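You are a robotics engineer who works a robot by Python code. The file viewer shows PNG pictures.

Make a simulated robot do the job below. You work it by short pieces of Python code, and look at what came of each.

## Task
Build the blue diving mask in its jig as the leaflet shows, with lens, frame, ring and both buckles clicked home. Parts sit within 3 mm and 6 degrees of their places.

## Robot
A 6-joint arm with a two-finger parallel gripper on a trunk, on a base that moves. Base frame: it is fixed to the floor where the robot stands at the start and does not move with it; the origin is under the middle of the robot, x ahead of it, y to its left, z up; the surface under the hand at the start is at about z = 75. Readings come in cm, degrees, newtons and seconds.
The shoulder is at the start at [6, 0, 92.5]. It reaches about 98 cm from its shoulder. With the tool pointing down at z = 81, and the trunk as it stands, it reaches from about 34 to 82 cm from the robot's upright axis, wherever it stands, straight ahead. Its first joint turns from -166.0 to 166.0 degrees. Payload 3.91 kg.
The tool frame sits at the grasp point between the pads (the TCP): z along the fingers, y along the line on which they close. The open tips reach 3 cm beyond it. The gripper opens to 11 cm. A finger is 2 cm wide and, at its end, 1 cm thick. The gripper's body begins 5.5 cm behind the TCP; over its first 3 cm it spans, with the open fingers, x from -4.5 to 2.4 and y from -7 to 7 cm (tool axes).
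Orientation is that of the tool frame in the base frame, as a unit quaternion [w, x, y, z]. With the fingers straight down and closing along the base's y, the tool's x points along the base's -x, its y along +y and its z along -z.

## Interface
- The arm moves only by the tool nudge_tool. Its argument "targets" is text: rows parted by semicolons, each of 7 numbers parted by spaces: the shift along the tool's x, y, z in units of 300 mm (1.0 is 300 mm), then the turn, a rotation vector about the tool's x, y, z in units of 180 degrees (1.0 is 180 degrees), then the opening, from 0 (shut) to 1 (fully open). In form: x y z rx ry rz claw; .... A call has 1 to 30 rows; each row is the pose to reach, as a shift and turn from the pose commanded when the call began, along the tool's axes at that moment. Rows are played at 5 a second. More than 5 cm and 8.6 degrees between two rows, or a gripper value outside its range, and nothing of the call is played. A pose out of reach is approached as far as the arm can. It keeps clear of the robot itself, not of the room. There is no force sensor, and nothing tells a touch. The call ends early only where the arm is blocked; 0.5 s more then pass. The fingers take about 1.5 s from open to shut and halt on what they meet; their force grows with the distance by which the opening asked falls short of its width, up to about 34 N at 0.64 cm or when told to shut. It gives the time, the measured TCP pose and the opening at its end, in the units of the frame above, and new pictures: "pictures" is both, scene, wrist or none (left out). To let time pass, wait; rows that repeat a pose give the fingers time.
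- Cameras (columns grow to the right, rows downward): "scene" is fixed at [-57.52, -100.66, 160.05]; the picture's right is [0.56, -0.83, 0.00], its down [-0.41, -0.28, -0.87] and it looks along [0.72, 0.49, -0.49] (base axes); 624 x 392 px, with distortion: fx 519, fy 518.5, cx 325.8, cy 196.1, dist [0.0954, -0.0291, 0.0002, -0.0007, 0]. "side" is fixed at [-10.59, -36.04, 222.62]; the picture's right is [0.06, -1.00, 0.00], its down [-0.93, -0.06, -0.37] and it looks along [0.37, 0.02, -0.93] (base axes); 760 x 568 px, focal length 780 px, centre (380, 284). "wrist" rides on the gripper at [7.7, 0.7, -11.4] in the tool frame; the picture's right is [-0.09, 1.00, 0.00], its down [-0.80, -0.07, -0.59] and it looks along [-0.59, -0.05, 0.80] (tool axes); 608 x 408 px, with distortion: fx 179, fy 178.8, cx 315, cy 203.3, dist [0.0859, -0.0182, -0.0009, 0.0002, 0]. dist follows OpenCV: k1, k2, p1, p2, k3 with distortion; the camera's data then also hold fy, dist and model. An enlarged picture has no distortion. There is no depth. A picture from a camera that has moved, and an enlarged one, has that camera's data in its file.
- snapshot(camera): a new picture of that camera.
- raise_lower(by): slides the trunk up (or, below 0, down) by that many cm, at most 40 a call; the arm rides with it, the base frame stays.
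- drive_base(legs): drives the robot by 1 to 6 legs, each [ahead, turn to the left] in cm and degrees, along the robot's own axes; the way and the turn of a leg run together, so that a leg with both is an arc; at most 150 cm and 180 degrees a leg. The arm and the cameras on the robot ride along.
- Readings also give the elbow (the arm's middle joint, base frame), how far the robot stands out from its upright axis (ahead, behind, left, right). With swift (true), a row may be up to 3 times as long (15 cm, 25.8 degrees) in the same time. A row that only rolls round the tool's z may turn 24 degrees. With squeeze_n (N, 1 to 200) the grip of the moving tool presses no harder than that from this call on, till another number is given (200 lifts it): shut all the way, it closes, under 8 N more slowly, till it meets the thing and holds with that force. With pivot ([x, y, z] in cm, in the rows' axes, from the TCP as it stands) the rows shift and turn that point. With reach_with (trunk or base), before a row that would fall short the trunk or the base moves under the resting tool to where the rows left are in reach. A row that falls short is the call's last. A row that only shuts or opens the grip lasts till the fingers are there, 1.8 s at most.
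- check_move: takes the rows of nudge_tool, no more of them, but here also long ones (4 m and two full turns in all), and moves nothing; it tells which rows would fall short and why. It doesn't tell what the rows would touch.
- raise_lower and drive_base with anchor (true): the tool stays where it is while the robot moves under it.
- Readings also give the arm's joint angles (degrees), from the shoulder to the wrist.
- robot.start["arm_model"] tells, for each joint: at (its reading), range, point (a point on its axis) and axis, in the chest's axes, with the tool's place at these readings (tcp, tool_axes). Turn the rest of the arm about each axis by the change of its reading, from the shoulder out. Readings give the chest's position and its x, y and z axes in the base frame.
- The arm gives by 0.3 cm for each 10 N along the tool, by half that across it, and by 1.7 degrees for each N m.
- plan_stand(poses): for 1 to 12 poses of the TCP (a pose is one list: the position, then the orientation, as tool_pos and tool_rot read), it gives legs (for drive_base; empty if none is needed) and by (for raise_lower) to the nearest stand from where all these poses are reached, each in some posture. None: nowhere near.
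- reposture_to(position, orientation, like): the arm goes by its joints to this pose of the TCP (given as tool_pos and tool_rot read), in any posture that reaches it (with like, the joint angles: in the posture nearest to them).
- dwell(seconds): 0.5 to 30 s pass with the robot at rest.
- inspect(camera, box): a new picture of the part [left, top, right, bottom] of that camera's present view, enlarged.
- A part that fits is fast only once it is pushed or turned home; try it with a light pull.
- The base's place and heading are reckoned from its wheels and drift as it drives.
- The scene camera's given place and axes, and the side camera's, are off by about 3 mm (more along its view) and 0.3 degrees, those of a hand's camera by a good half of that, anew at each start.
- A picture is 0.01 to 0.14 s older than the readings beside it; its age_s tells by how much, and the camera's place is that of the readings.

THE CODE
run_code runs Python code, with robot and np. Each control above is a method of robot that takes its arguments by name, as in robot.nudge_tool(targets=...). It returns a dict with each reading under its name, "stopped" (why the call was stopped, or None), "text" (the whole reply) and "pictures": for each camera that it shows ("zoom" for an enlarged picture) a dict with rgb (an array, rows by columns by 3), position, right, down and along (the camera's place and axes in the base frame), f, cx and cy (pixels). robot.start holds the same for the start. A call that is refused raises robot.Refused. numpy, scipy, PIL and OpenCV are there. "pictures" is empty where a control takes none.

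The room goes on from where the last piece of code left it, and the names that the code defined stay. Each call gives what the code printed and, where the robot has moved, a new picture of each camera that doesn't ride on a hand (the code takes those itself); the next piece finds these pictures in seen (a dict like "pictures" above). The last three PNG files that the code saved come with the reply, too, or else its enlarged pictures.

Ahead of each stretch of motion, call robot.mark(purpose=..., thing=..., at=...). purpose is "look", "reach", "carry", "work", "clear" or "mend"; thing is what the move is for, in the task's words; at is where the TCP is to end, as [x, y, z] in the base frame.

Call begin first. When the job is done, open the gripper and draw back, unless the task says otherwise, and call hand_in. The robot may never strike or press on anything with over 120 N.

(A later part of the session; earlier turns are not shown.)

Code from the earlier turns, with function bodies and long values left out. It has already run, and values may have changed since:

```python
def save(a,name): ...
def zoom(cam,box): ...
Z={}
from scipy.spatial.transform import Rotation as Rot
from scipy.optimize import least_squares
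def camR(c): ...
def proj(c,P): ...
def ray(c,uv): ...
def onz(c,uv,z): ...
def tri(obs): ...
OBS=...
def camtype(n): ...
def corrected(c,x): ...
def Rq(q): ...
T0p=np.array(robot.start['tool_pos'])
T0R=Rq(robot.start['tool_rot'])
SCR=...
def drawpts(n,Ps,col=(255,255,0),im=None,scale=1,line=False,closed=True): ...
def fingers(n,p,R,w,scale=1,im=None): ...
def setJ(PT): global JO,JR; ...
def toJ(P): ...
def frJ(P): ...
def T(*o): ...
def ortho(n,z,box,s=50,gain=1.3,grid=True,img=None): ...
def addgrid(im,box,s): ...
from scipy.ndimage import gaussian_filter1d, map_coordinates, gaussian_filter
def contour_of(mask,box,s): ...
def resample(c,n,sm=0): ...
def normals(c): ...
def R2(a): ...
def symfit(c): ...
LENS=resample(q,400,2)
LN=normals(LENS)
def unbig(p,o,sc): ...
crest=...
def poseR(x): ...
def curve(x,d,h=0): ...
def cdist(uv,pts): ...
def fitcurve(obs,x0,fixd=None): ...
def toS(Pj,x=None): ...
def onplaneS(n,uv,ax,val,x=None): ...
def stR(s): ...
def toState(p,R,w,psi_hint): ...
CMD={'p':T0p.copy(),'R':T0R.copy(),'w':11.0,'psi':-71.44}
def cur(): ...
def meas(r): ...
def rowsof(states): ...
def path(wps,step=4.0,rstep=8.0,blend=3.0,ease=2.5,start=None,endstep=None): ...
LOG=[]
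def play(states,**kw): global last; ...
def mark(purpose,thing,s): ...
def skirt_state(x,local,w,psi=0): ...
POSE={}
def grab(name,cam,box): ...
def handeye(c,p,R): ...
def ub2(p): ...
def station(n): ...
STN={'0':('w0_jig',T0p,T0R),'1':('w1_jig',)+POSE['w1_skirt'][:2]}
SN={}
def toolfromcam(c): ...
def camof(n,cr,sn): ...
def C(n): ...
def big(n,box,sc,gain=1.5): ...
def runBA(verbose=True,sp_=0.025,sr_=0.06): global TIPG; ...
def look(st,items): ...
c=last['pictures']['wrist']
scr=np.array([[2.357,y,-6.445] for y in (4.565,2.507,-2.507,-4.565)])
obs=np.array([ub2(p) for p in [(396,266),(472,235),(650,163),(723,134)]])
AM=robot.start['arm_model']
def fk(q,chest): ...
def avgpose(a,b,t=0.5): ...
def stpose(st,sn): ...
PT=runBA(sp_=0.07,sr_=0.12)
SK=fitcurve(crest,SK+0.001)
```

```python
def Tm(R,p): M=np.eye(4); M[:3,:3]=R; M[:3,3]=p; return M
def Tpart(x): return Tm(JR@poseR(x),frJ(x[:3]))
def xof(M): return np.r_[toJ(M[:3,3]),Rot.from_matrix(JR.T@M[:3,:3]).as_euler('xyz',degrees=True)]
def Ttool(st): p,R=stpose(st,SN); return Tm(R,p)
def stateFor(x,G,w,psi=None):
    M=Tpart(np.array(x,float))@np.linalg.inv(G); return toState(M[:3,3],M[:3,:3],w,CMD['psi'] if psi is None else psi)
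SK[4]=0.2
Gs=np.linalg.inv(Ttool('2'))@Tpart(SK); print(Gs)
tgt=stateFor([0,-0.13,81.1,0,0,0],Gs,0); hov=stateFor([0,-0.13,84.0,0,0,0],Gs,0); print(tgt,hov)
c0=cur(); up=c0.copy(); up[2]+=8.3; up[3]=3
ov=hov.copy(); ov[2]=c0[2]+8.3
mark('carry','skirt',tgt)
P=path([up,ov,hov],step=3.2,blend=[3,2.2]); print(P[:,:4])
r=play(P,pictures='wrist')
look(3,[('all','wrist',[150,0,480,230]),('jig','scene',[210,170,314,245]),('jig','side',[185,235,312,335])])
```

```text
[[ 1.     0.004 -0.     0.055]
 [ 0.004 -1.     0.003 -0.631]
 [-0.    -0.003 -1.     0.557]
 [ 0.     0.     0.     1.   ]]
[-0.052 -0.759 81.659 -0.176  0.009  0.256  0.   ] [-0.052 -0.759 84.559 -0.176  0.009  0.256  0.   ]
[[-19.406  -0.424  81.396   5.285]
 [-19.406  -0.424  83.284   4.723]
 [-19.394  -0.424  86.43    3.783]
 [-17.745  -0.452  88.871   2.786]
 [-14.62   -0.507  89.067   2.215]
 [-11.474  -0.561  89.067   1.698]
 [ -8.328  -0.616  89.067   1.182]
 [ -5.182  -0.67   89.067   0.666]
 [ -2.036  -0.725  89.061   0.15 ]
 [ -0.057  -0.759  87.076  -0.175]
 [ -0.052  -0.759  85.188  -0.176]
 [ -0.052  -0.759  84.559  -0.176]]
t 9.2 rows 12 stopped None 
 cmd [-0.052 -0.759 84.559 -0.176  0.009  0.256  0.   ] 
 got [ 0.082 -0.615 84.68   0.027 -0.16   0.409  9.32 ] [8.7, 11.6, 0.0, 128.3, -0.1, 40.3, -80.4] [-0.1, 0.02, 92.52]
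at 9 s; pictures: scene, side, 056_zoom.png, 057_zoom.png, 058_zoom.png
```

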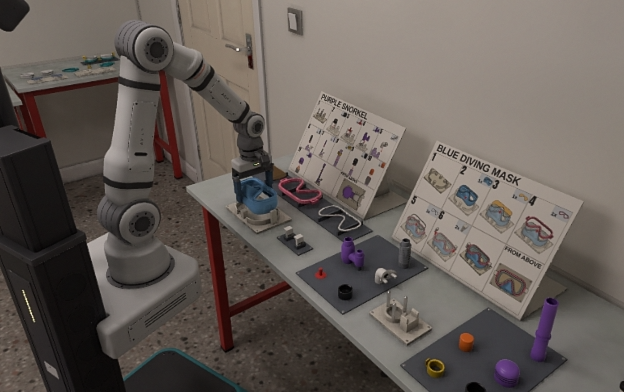

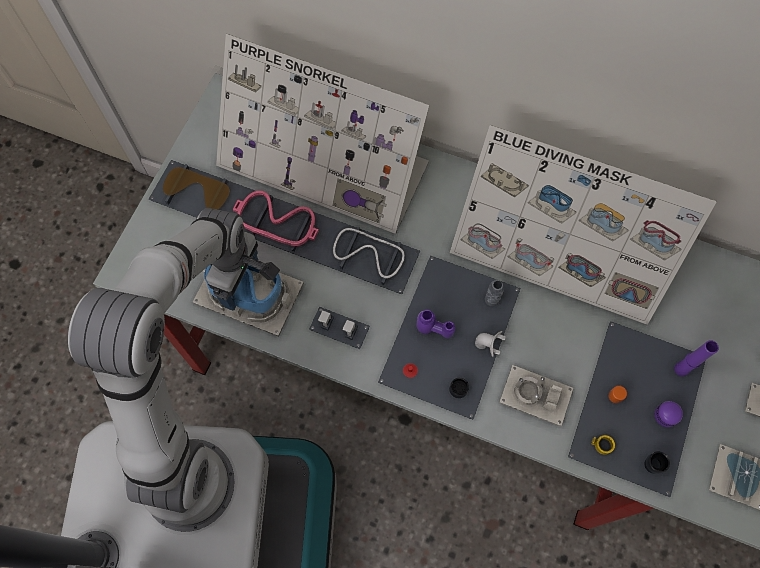

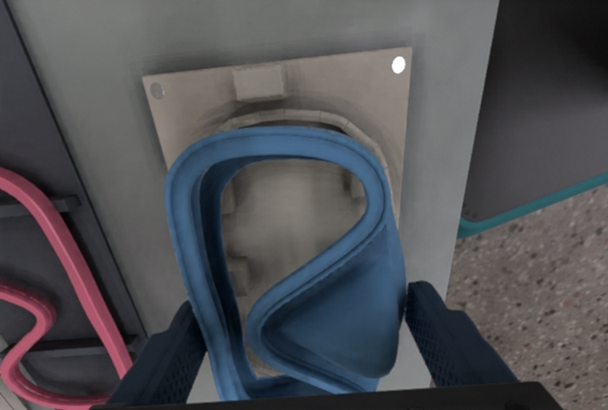

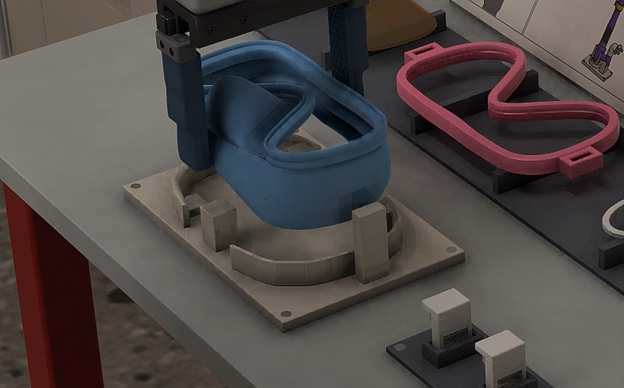

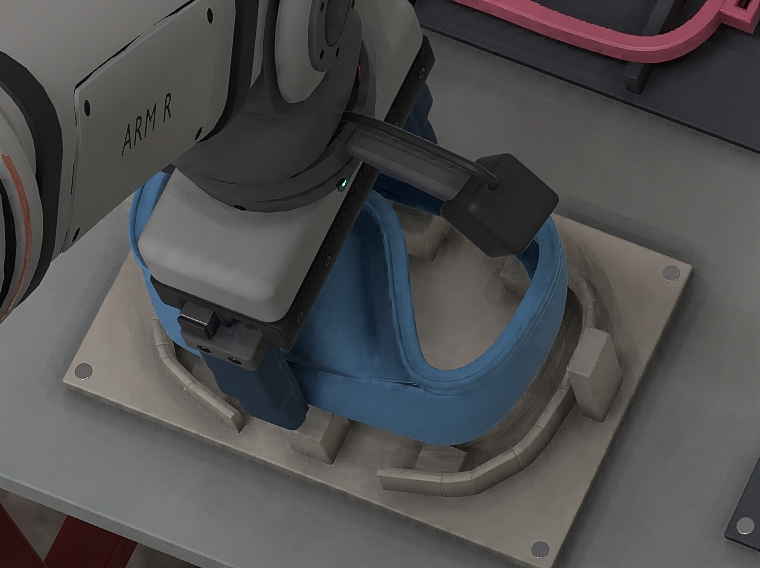

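```python
def findbolt(n,k,rng=0.3):
    P=toJ(PT[k]); s=100; box=(P[0]-0.8,P[0]+0.8,P[1]-0.8,P[1]+0.8)
    uv=proj(C(n),PT[k])[0]; H,W=Z[n]['rgb'].shape[:2]
    if not(8<uv[0]<W-8 and 8<uv[1]<H-8): return None
    im=ortho(n,P[2],box,s=s,gain=1,grid=False).astype(float); im=gaussian_filter(im,(2,2,0))
    gy,gx=np.gradient(im,axis=(0,1)); a=np.linspace(0,2*np.pi,60,endpoint=False); best=(0,)
    for rad in (29,30,31):
        K=[np.zeros((71,71)),np.zeros((71,71))]
        X,Y=np.meshgrid(np.arange(80-int(rng*100),81+int(rng*100)),np.arange(80-int(rng*100),81+int(rng*100)))
        sc=0
        for t in a:
            xx=np.clip(np.round(X+rad*np.cos(t)).astype(int),0,im.shape[1]-1); yy=np.clip(np.round(Y+rad*np.sin(t)).astype(int),0,im.shape[0]-1)
            sc=sc+np.sqrt(np.linalg.norm(gx[yy,xx]*np.cos(t)+gy[yy,xx]*np.sin(t),axis=-1))
        i=np.unravel_index(np.argmax(sc),sc.shape)
        if sc[i]>best[0]: best=(sc[i],X[i],Y[i],rad)
    Q=frJ([box[0]+best[1]/s,box[3]-best[2]/s,P[2]]); return tuple(proj(C(n),Q)[0]),best[0]/60,toJ(Q)-P
def addstation(st,wn):
    STN[st]=(wn,)+POSE[wn][:2]; SN[st]=np.zeros(6)
addstation('3','w3_all')
for k in ['Jfr','Jnr']: 
    f=findbolt('w3_all',k); print(k,f)
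for n in ['c3_jig','s3_jig']:
    for k in ['Jfr','Jnr','Jnl']: print(n,k,findbolt(n,k))
OBS['Jfr'].append(('w3_all',findbolt('w3_all','Jfr')[0]));OBS['Jnr'].append(('w3_all',findbolt('w3_all','Jnr')[0]))
look(3,[('grip','scene',[222,145,282,190]),('scr','side',[215,255,275,300])])
X=xof(Ttool('3')@Gs); print(X)
save(drawpts('w3_all',frJ(curve(X,0.15)),line=True,scale=2),'a.png')
save(big('c3_grip',(0,0,624,388),2,2),'b.png');save(big('s3_scr',(0,0,760,568),1,2.5),'c.png')
```

```text
Jfr ((np.float64(156.16813081387073), np.float64(90.62860011907225)), np.float64(2.0237701664812855), array([0.12, 0.12, 0.  ]))
Jnr ((np.float64(398.0097195323222), np.float64(64.55522529412787)), np.float64(5.169073770162427), array([0.13, 0.09, 0.  ]))
c3_jig Jfr ((np.float64(450.78576459512317), np.float64(249.3583433556014)), np.float64(2.1003892887017894), array([-0.04, -0.01,  0.  ]))
c3_jig Jnr ((np.float64(285.60259911487526), np.float64(313.5079299800659)), np.float64(2.9960206722045895), array([-0.07,  0.03,  0.  ]))
c3_jig Jnl ((np.float64(135.26748508304615), np.float64(185.53299925590278)), np.float64(3.1740827072053444), array([-0.07,  0.01,  0.  ]))
s3_jig Jfr ((np.float64(671.0100314892359), np.float64(272.26268124203483)), np.float64(2.5297165621063487), array([-0.02,  0.02,  0.  ]))
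s3_jig Jnr ((np.float64(540.0603987075876), np.float64(549.3384356902902)), np.float64(3.245748567269501), array([-0.01,  0.03,  0.  ]))
s3_jig Jnl ((np.float64(83.11704330767589), np.float64(370.5296871438102)), np.float64(3.8848355582153875), array([-0.03,  0.02,  0.  ]))
[ 0.11   0.028 84.082  0.119 -0.144  0.127]
at 9 s; pictures: a.png, b.png, c.png
```

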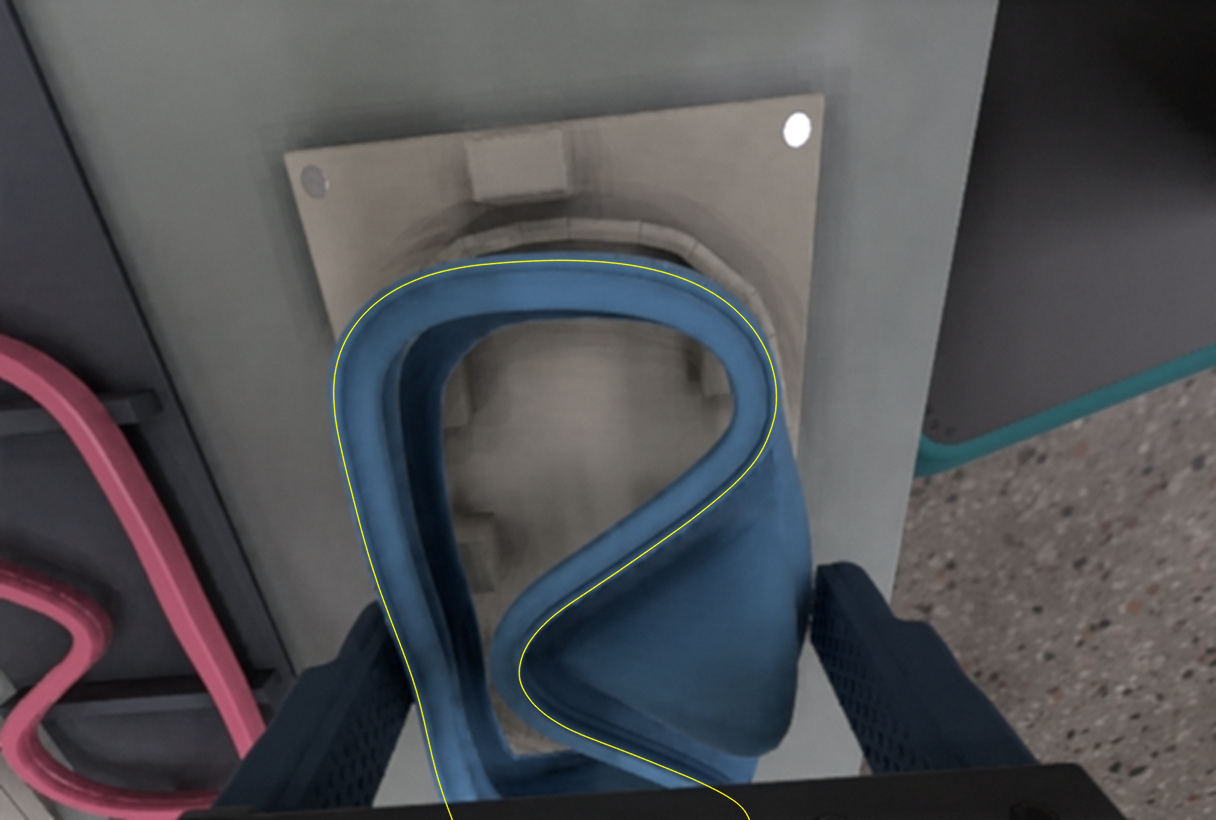

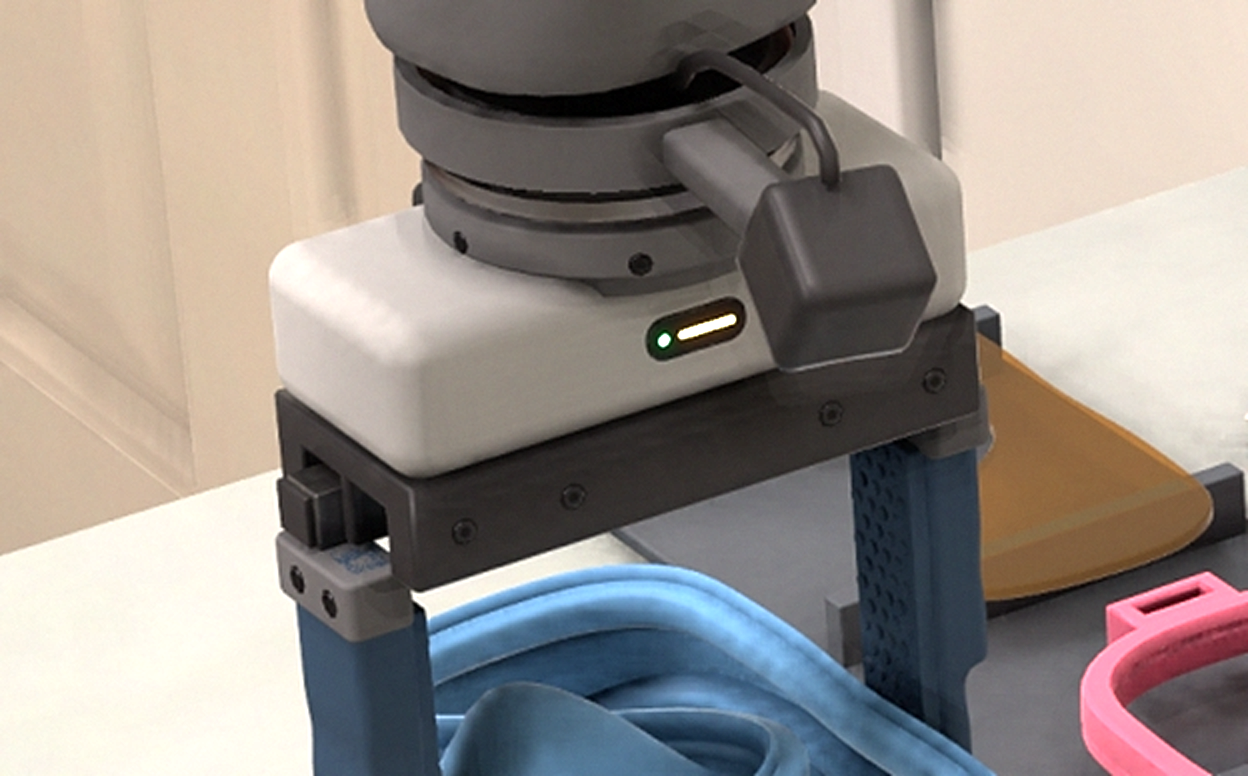

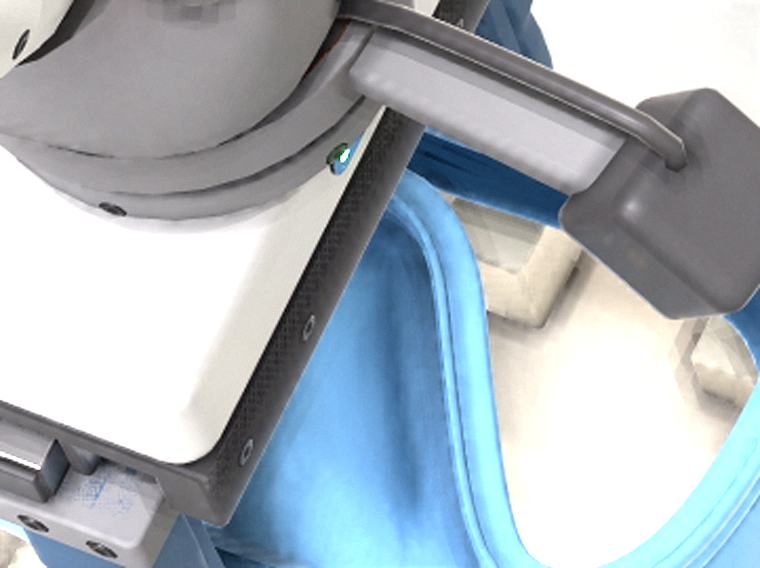

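```python
for k,p in zip('dcba',[(464,531),(573,496),(831.5,413),(934,380)]): SCR[k].append(('c3_grip',ub2(p)))
SCR['d'].append(('s3_scr',(247.5,452)));SCR['c'].append(('s3_scr',(309,327.5)))
CM={'0':(T0p,T0R)}
JO0,JR0=None,None
PT=runBA(sp_=0.08,sr_=0.12); setJ(PT)
for st in STN: print(st,'true',toState(*stpose(st,SN),0,0)[:6],'\n   cam',toState(*toolfromcam(Z[STN[st][0]]),0,0)[:6],'\n   read',toState(*STN[st][1:3],0,0)[:6])
print(cur(), toState(*fk(last['joint angles'],last['chest position']),0,0))
SK=fitcurve(crest,SK+0.001); SK[4]=0.2; Gs=np.linalg.inv(Ttool('2'))@Tpart(SK); print(xof(Ttool('3')@Gs))
```

```text
cost 21.8135826214845 202 max 1.857522405121396
{'side': array([-0.121, -0.056, -0.302, -0.011,  0.04 ,  0.013]), 'scene': array([ 0.087,  0.082,  0.549, -0.143,  0.01 ,  0.132]), 'wrist': array([-0.186, -0.087, -0.073, -0.118,  0.056, -0.049])} [0.018 0.031 0.055 0.086 0.064 0.057]
screw/tip [ 2.348 -6.416  2.51   4.575  0.966  0.08   0.002]
{'0': array([-0.031, -0.013, -0.026, -0.027, -0.011,  0.037]), '1': array([ 0.052, -0.046, -0.011,  0.097,  0.042, -0.038]), '2': array([ 0.004,  0.042,  0.034,  0.031,  0.007, -0.028]), '3': array([-0.047,  0.05 , -0.   , -0.051, -0.17 ,  0.009])}
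Jfl [52.753  0.606 75.791] [0.052 0.049 0.069]
Jnr [ 36.465 -12.712  75.796] [0.057 0.058 0.069]
Bnl [ 37.92  -19.715  75.41 ] [0.06  0.066 0.071]
Rfl [73.619 14.166 75.409] [0.083 0.064 0.071]
Rfr [ 55.582 -39.668  75.412] [0.079 0.099 0.071]
[44.617 -6.055  0.   ] -108.51872892635029
0 true [-13.449  -4.911 110.626   0.001   0.029 -71.518] 
   cam [-13.451  -4.945 110.6     0.      0.    -71.481] 
   read [-13.451  -4.945 110.6    -0.      0.    -71.481]
1 true [-19.55   -0.956  86.6     5.167  -0.125   0.521] 
   cam [-19.619  -1.024  86.595   5.144  -0.036   0.458] 
   read [-19.595  -0.992  86.58    4.959  -0.155   0.521]
2 true [-19.503  -0.326  80.826   5.313   0.224   0.599] 
   cam [-19.632  -0.159  80.826   5.279   0.173   0.557] 
   read [-19.454  -0.343  80.88    5.288   0.315   0.593]
3 true [-0.019 -0.682 84.639 -0.109  0.035  0.345] 
   cam [-0.029 -0.604 84.543 -0.112 -0.118  0.338] 
   read [ 0.052 -0.644 84.68   0.027 -0.16   0.38 ]
[-0.083 -0.788 84.559 -0.176  0.009  0.227  0.   ] [ 0.017 -0.808 84.596 -0.181 -0.096  0.295  0.   ]
[-19.461   0.359  80.323   5.489   0.351   0.38    0.144] 1.5546110008252063 [0.018 0.021 0.034 0.608 0.265 0.22  0.012]
[ 0.028 -0.047 84.074  0.065  0.046  0.105]
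at 9 s; pictures: none, as the robot has not moved
```

```python
s=cur(); s[0]-=0.02; s[1]-=0.06; s[2]-=3.05
mark('carry','skirt',s)
r=play(path([s],step=1.2,ease=2),pictures='wrist')
look(4,[('all','wrist',[150,0,480,230]),('jig','scene',[215,175,305,240]),('jig','side',[185,235,312,335])])
addstation('4','w4_all'); X=xof(Ttool('4')@Gs); print(X)
for k in ['Jfr','Jnr']: print(k,findbolt('w4_all',k))
for n,f in zip(['w4_all','c4_jig','s4_jig'],'abc'): save(drawpts(n,frJ(curve(X,0.15)),line=True,scale=2 if f!='c' else 1.5),f+'.png')
```

```text
t 10.5 rows 5 stopped None 
 cmd [-0.103 -0.848 81.509 -0.176  0.009  0.227  0.   ] 
 got [-0.154 -0.786 81.9    0.16   0.026  0.22   9.32 ] [8.5, 14.5, 0.0, 129.9, -0.2, 35.4, -80.1] [-0.13, -0.06, 92.47]
[-0.079 -0.136 81.337  0.377  0.021  0.033]
Jfr ((np.float64(131.89856964123788), np.float64(86.92252224307373)), np.float64(2.0243441495258105), array([-0.05, -0.03, -0.  ]))
Jnr ((np.float64(410.8491387450738), np.float64(55.77469254653249)), np.float64(5.447301401270432), array([-0.04,  0.06, -0.  ]))
at 11 s; pictures: scene, side, a.png, b.png, c.png
```

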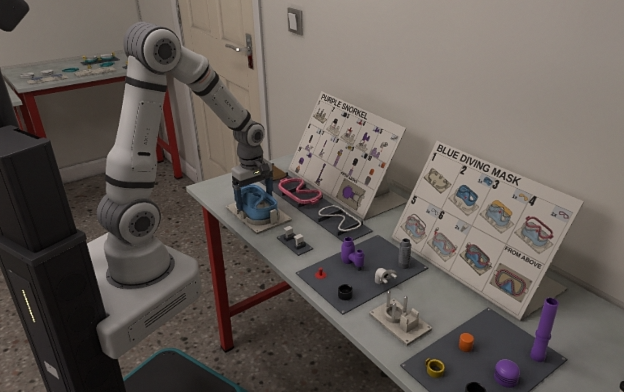

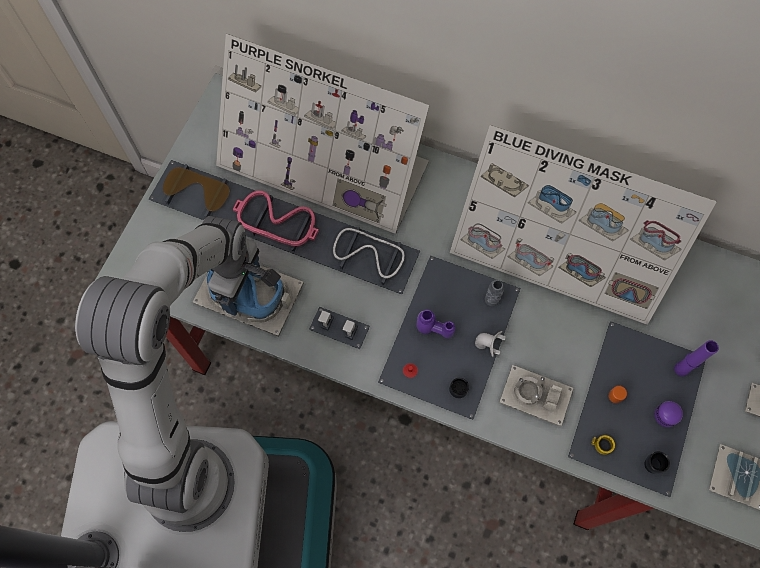

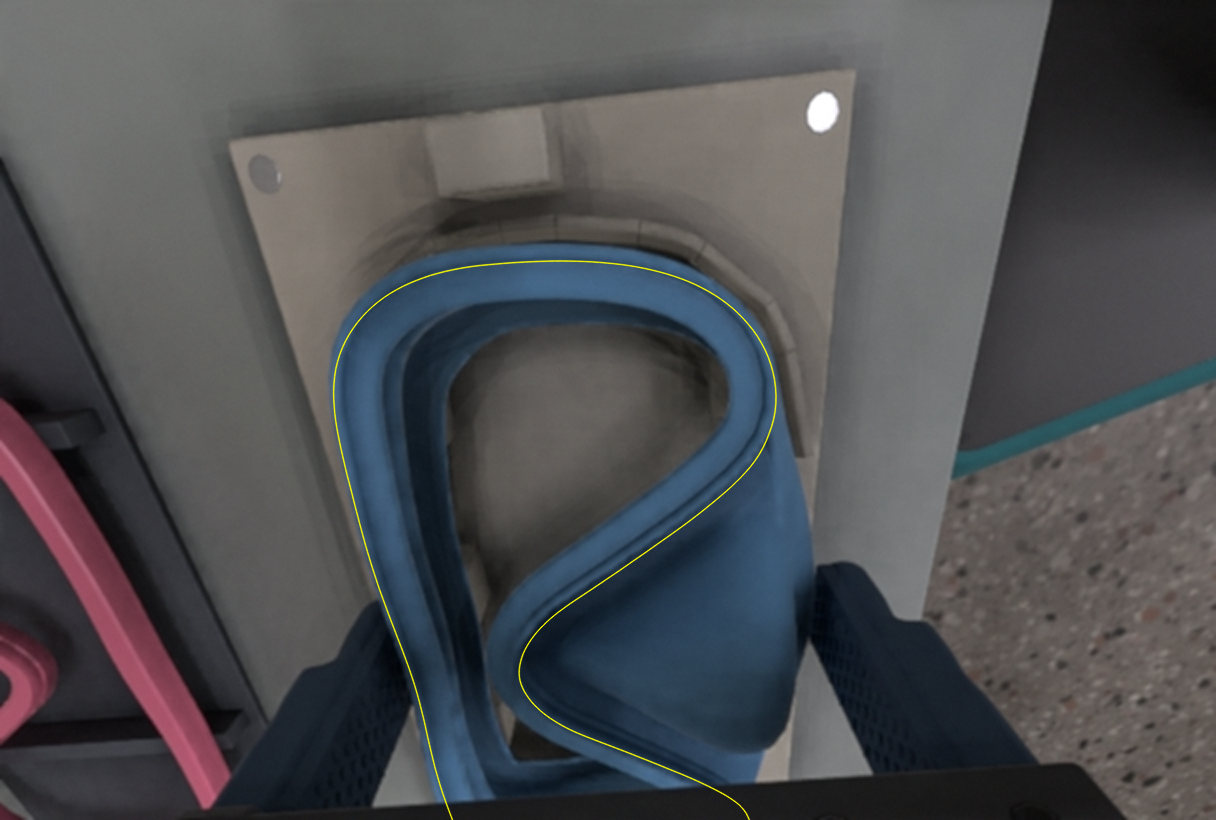

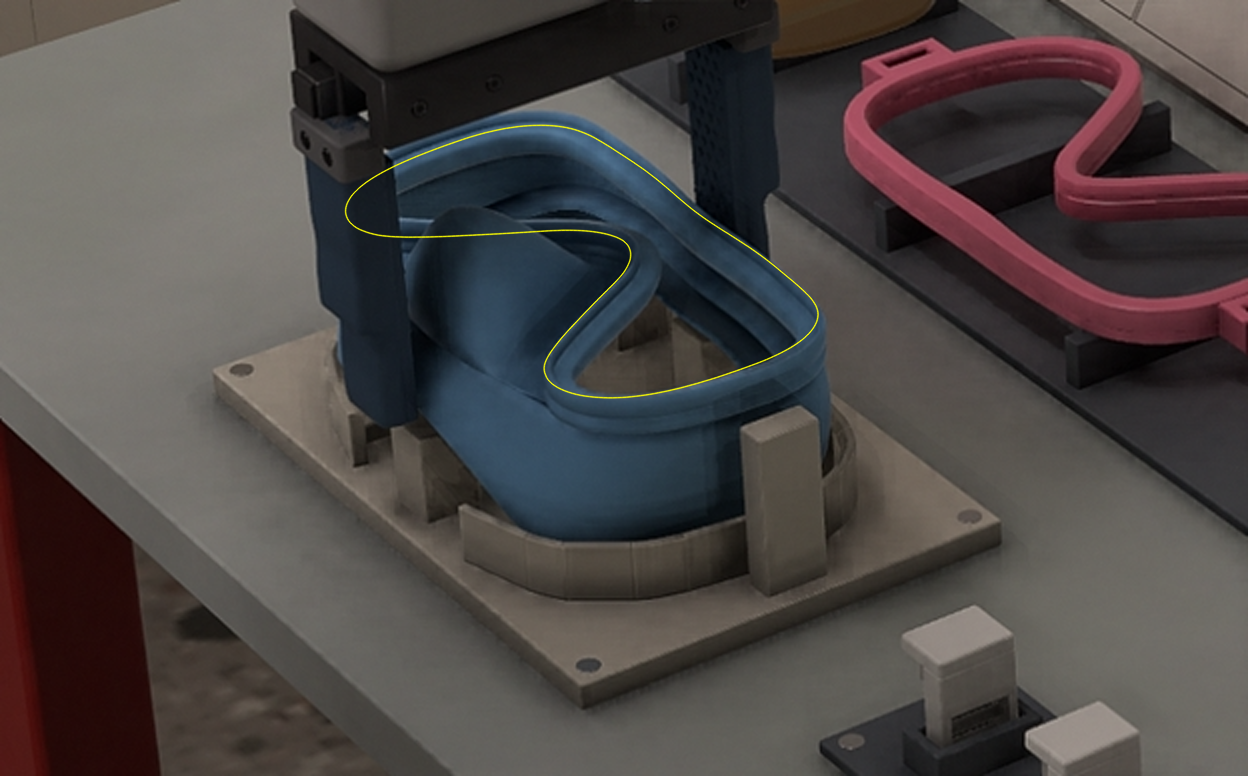

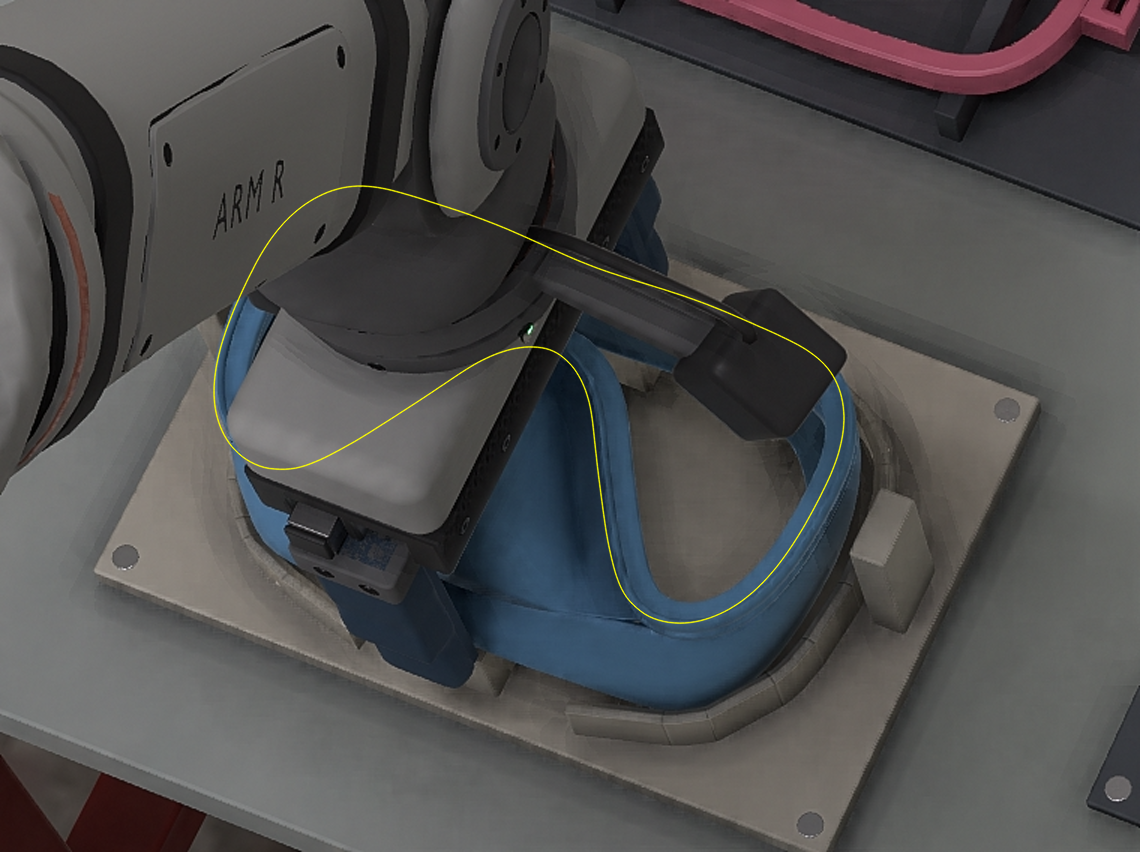

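```python
cr4={'c4_jig':unbig([(545,114),(480,127),(420,150),(600,130),(660,172),(720,225),(780,272),(818,315),(808,345),(750,378),(680,395),(610,404),(565,395),(548,370),(575,325),(620,275),(632,250),(600,227),(540,222)],(0,0),2),
'w4_all':unbig([(550,250),(450,262),(370,300),(333,370),(342,470),(375,570),(410,680),(436,790),(650,258),(730,300),(770,380),(745,455),(650,535),(560,595),(518,660),(560,725),(680,775)],(0,0),2)}
X4=fitcurve(cr4,np.r_[X,0.145]+0.001,0.145)
look(4,[('L','side',[190,262,240,312]),('R','wrist',[225,30,385,140]),('L','scene',[222,195,262,228])])
save(big('s4_L',(0,0,760,568),1.3,1.8),'a.png');save(big('w4_R',(0,0,608,410),2,1.6),'b.png');save(big('c4_L',(0,0,624,388),1.7,1.8),'c.png')
```

```text
[ 0.045 -0.107 81.423  0.604  2.302  0.168  0.145] 1.1977339470452772 [0.019 0.028 0.038 0.633 0.391 0.413 1.198]
at 11 s; pictures: a.png, b.png, c.png
```

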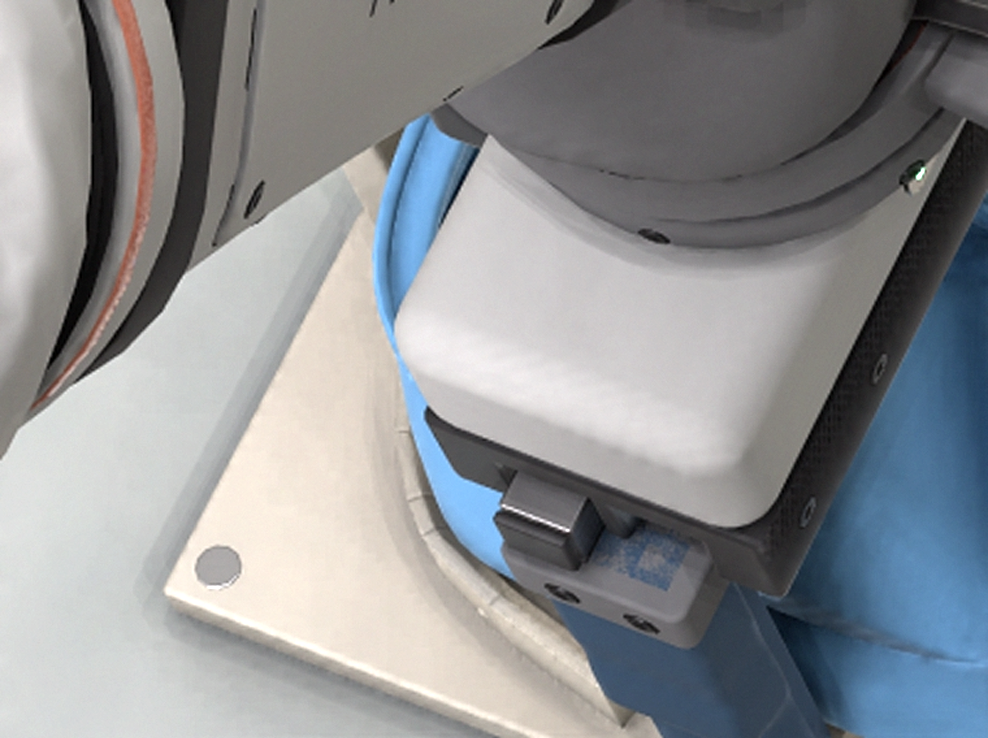

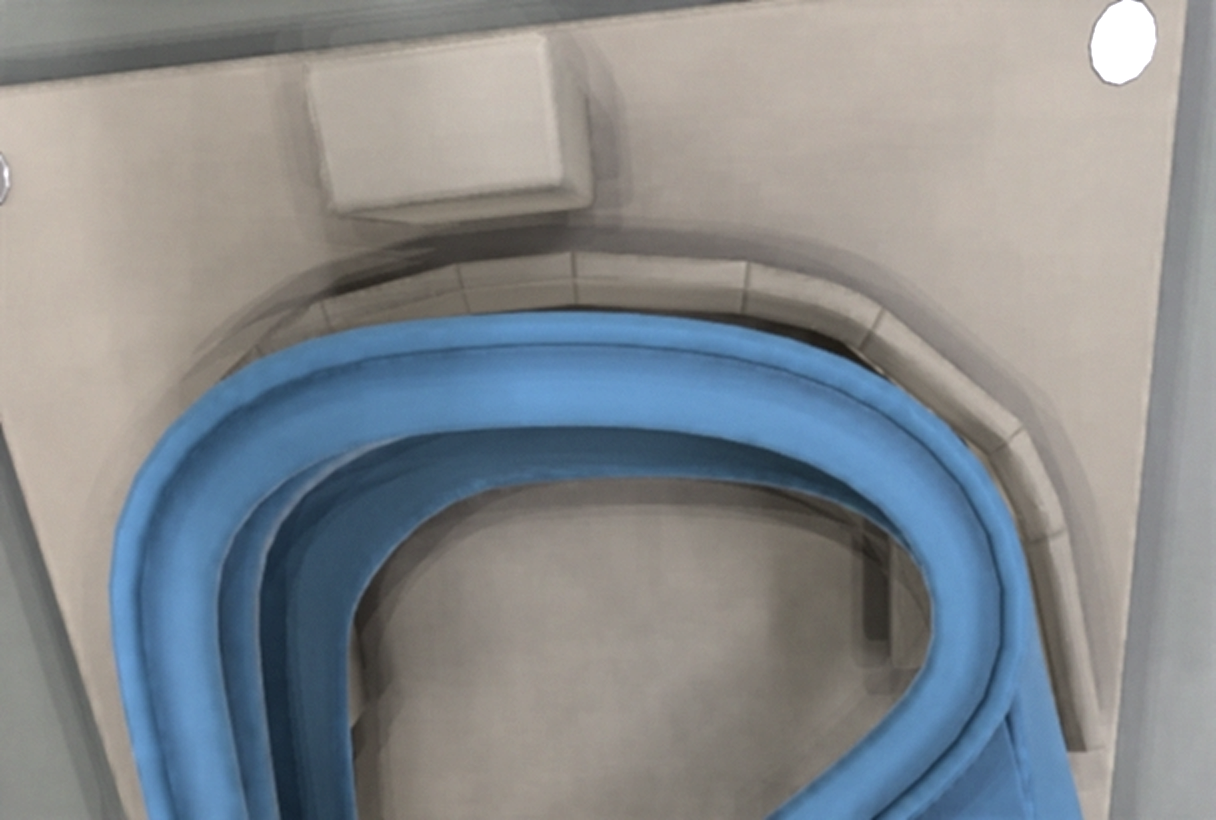

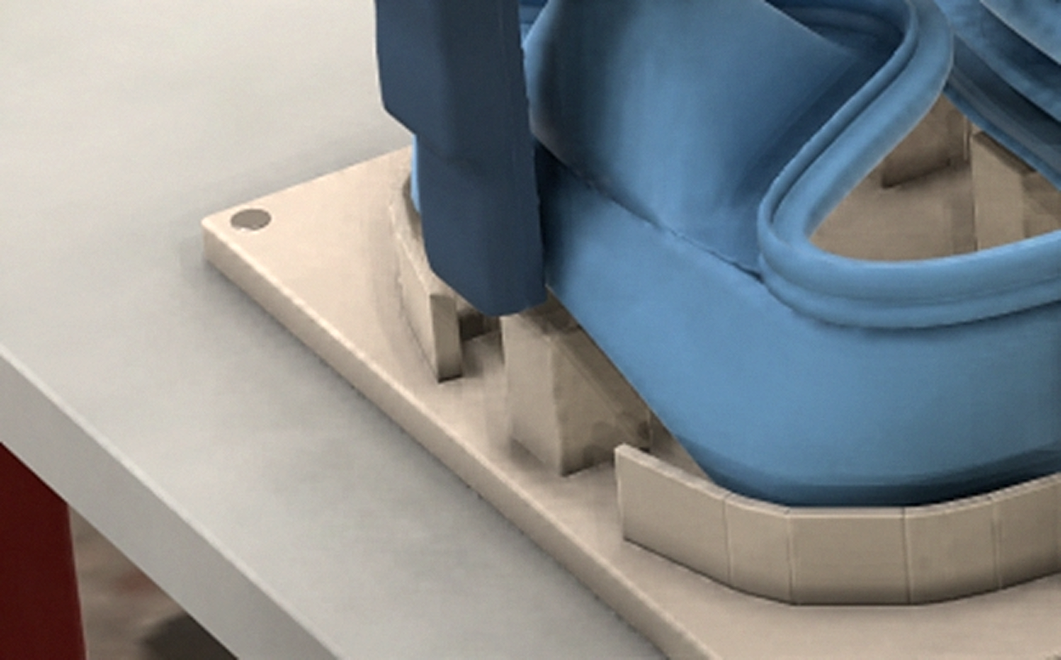

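```python
s=cur(); s[0]+=0.22; s[2]+=0.05
mark('mend','skirt',s)
r=play([s],pictures='wrist')
look(5,[('all','wrist',[150,0,480,230]),('jig','scene',[215,175,305,240]),('jig','side',[185,235,312,335])])
addstation('5','w5_all'); X=xof(Ttool('5')@Gs); print(X)
for k in ['Jfr','Jnr']: print(k,findbolt('w5_all',k))
for n,f in zip(['w5_all','c5_jig'],'ab'): save(drawpts(n,frJ(curve(X,0.15)),line=True,scale=2),f+'.png')
```

```text
t 11.1 rows 1 stopped None 
 cmd [ 0.117 -0.848 81.559 -0.176  0.009  0.227  0.   ] 
 got [ 0.036 -0.754 81.67   0.16   0.026  0.22   9.35 ] [8.7, 14.7, 0.0, 130.1, -0.1, 35.1, -80.4] [-0.01, 0.03, 92.47]
[ 0.069 -0.088 81.122  0.329  0.047  0.041]
Jfr ((np.float64(129.27660229015513), np.float64(88.49920418525869)), np.float64(2.0158657271850147), array([ 0.04,  0.05, -0.  ]))
Jnr ((np.float64(412.70443724411655), np.float64(57.3392576612178)), np.float64(5.430592759997755), array([ 0.04,  0.08, -0.  ]))
at 11 s; pictures: scene, side, a.png, b.png
```

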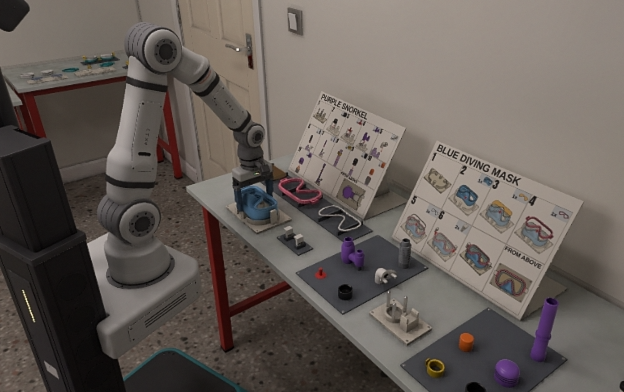

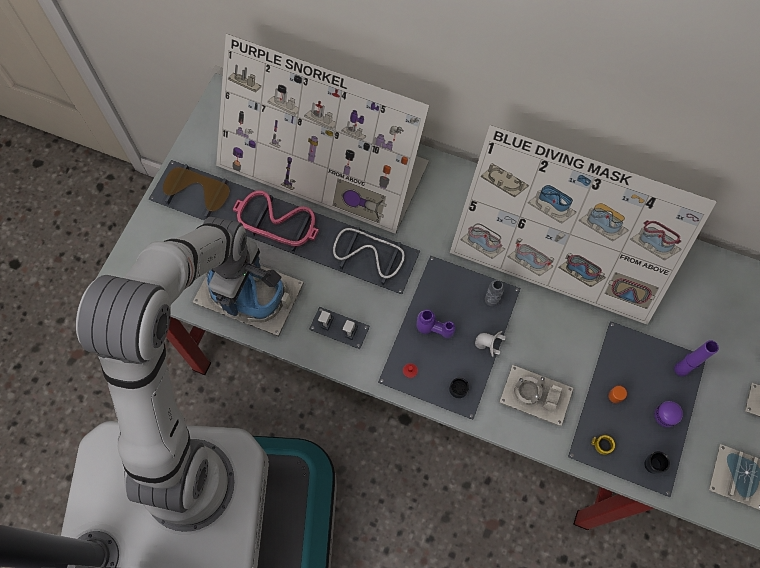

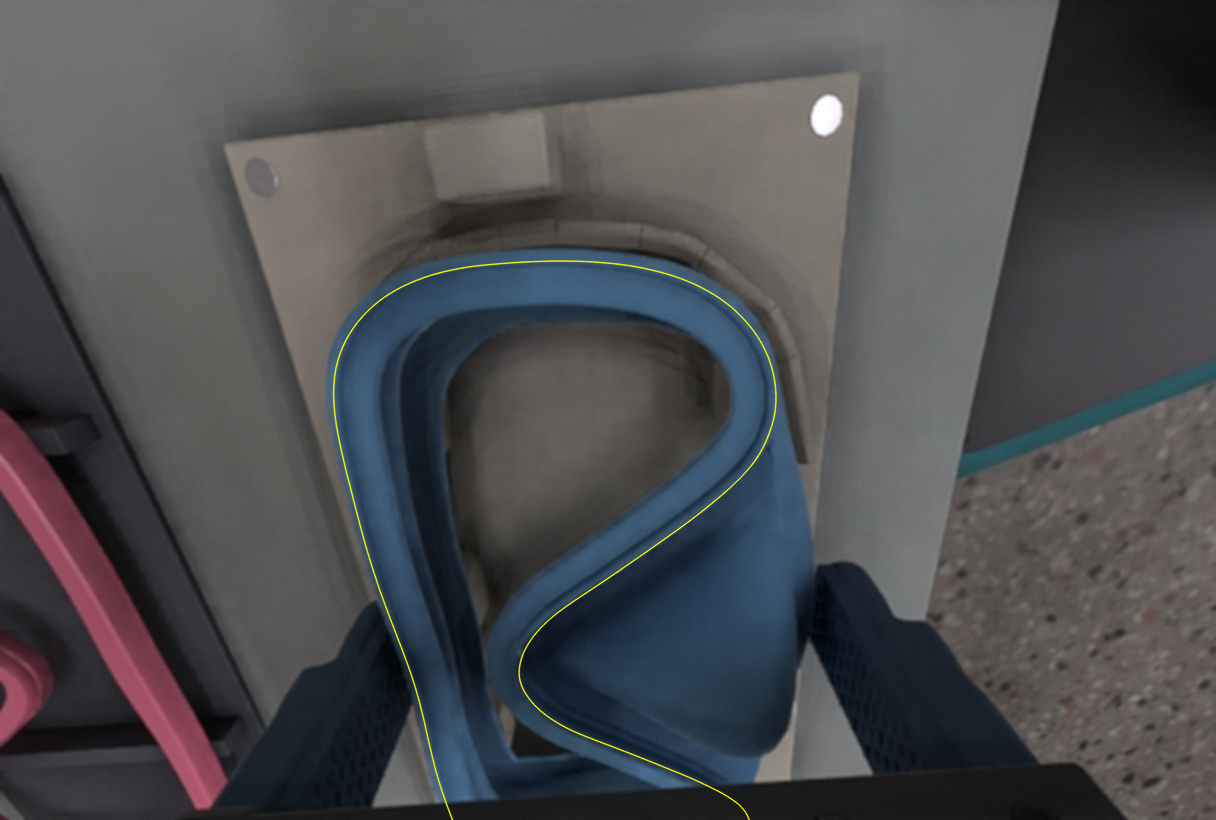

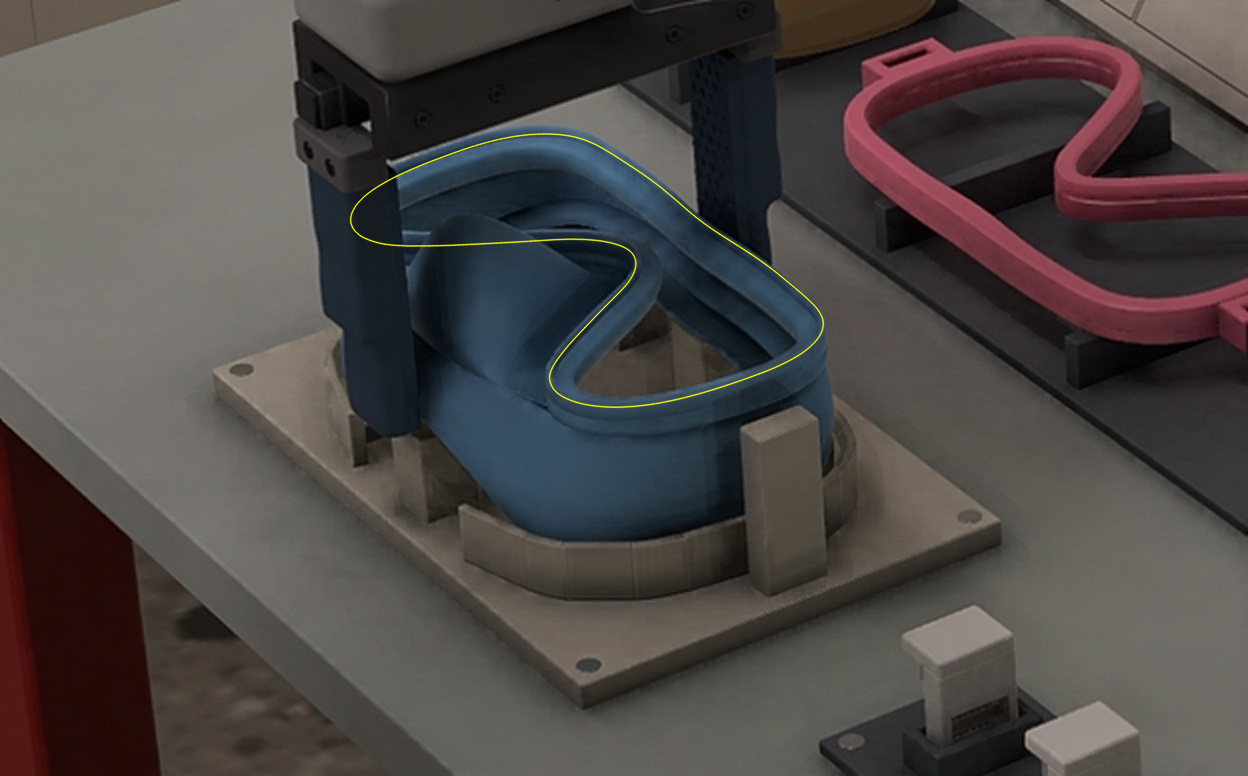

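```python
s=cur(); s[6]=10.8
mark('clear','skirt',np.r_[s[:2],88])
r=play([s],squeeze_n=200)
# lens pose on the rack
b=(-28,-12,12,21)
def lenspose(n,z):
    im=ortho(n,z,b,s=100,gain=1,grid=False).astype(float); m=gaussian_filter(im[...,0]-im[...,2],2)
    c=resample(contour_of(m>18,b,100)[0],400,6)
    f=lambda x: cdist((LENS+x[3]*LN)@R2(x[2]).T+x[:2],c)
    o=least_squares(f,[-20,16.6,0.1,0.01],loss='soft_l1',f_scale=0.03); return o.x
for n in ['s_lens','w0_lens']: print(n,lenspose(n,76.97))
LP=lenspose('s_lens',76.97)
gl=np.array([LP[0],LP[1]+2.31,81.6,0,0,LP[2],3.8])
up=s.copy(); up[2]=88.5; up[6]=10.8
ov=gl.copy(); ov[2]=88.0; ov[6]=4.5
P=path([up,ov,gl],step=4.0,blend=[2.0,4]); print(P[:,[0,1,2,6]])
mark('reach','lens',gl-np.array([0,0,1.7,0,0,0,0]))
r=play(P,pictures='wrist')
look(6,[('all','wrist',[130,0,480,230]),('jig','scene',[220,180,300,235]),('jig','side',[185,235,312,335])])
```

```text
t 11.8 rows 1 stopped None 
 cmd [ 0.117 -0.848 81.559 -0.176  0.009  0.227 10.8  ] 
 got [ 0.137 -0.868 81.66  -0.413  0.014  0.127 10.84 ] [8.9, 14.9, 0.0, 130.0, 0.1, 35.4, -80.7] [-0.02, 0.01, 92.49]
s_lens [-19.987  16.612   0.028  -0.004]
w0_lens [-19.965  16.622   0.01    0.006]
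[[  0.117  -0.848  82.3    10.8  ]
 [  0.117  -0.848  84.524  10.8  ]
 [ -0.301  -0.437  88.069  10.669]
 [ -2.883   2.102  88.425   9.86 ]
 [ -5.526   4.701  88.36    9.032]
 [ -8.168   7.3    88.294   8.204]
 [-10.811   9.899  88.228   7.375]
 [-13.454  12.498  88.162   6.547]
 [-16.097  15.096  88.097   5.719]
 [-18.692  17.648  87.607   4.859]
 [-19.972  18.906  84.565   4.129]
 [-19.987  18.922  82.341   3.881]
 [-19.987  18.922  81.6     3.8  ]]
t 15.2 rows 13 stopped None 
 cmd [-19.987  18.922  81.6     0.      0.      0.028   3.8  ] 
 got [-19.912  18.971  81.58    0.026  -0.16    0.287   3.82 ] [-6.3, 43.2, 0.0, 79.6, -0.2, 57.3, -65.3] [-0.01, 0.01, 92.49]
at 15 s; pictures: scene, side, 077_zoom.png, 078_zoom.png, 079_zoom.png
```

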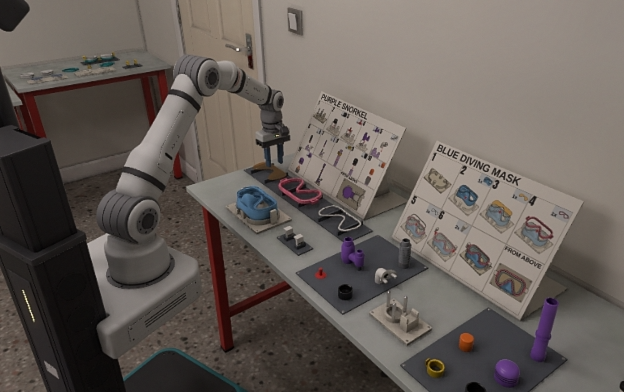

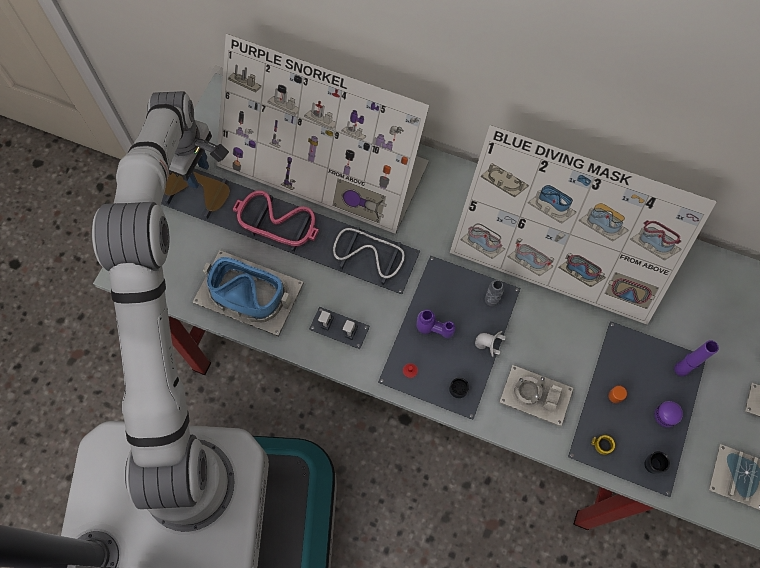

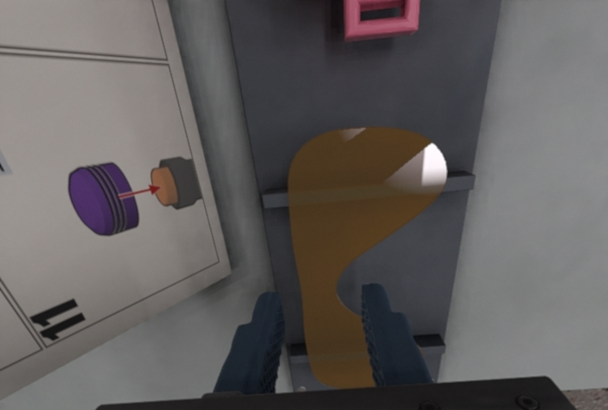

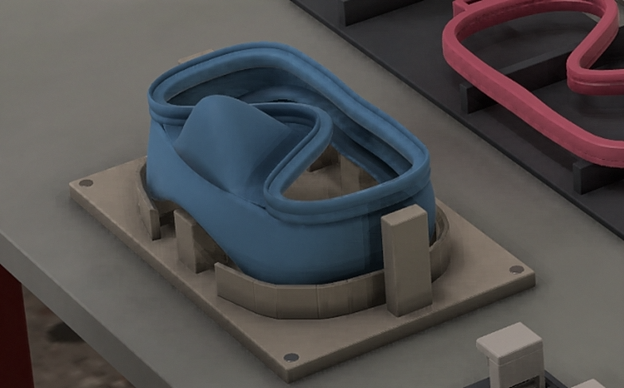

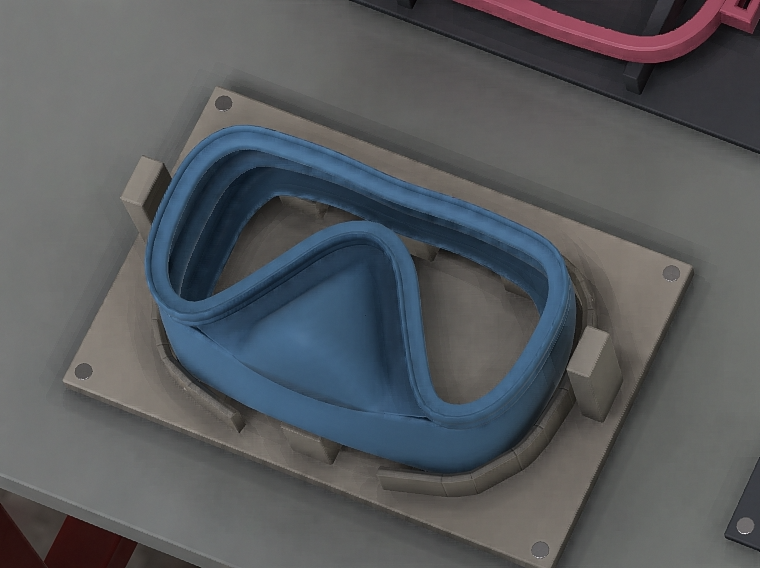

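```python
X=np.array([0.07,-0.12,81.15,0,0,0,0.145])
look(6,[('sk','side',[200,250,292,322]),('sk','scene',[232,182,286,226])])
save(big('s6_sk',(0,0,760,568),1.6,1.7),'a.png');save(big('c6_sk',(0,0,624,388),2,1.7),'b.png')
a=drawpts('s6_sk',frJ(curve(X,0.145)),line=True);b_=drawpts('c6_sk',frJ(curve(X,0.145)),line=True,scale=760/624)
save(np.vstack([a,b_]),'c.png')
```

```text
at 15 s; pictures: a.png, b.png, c.png
```

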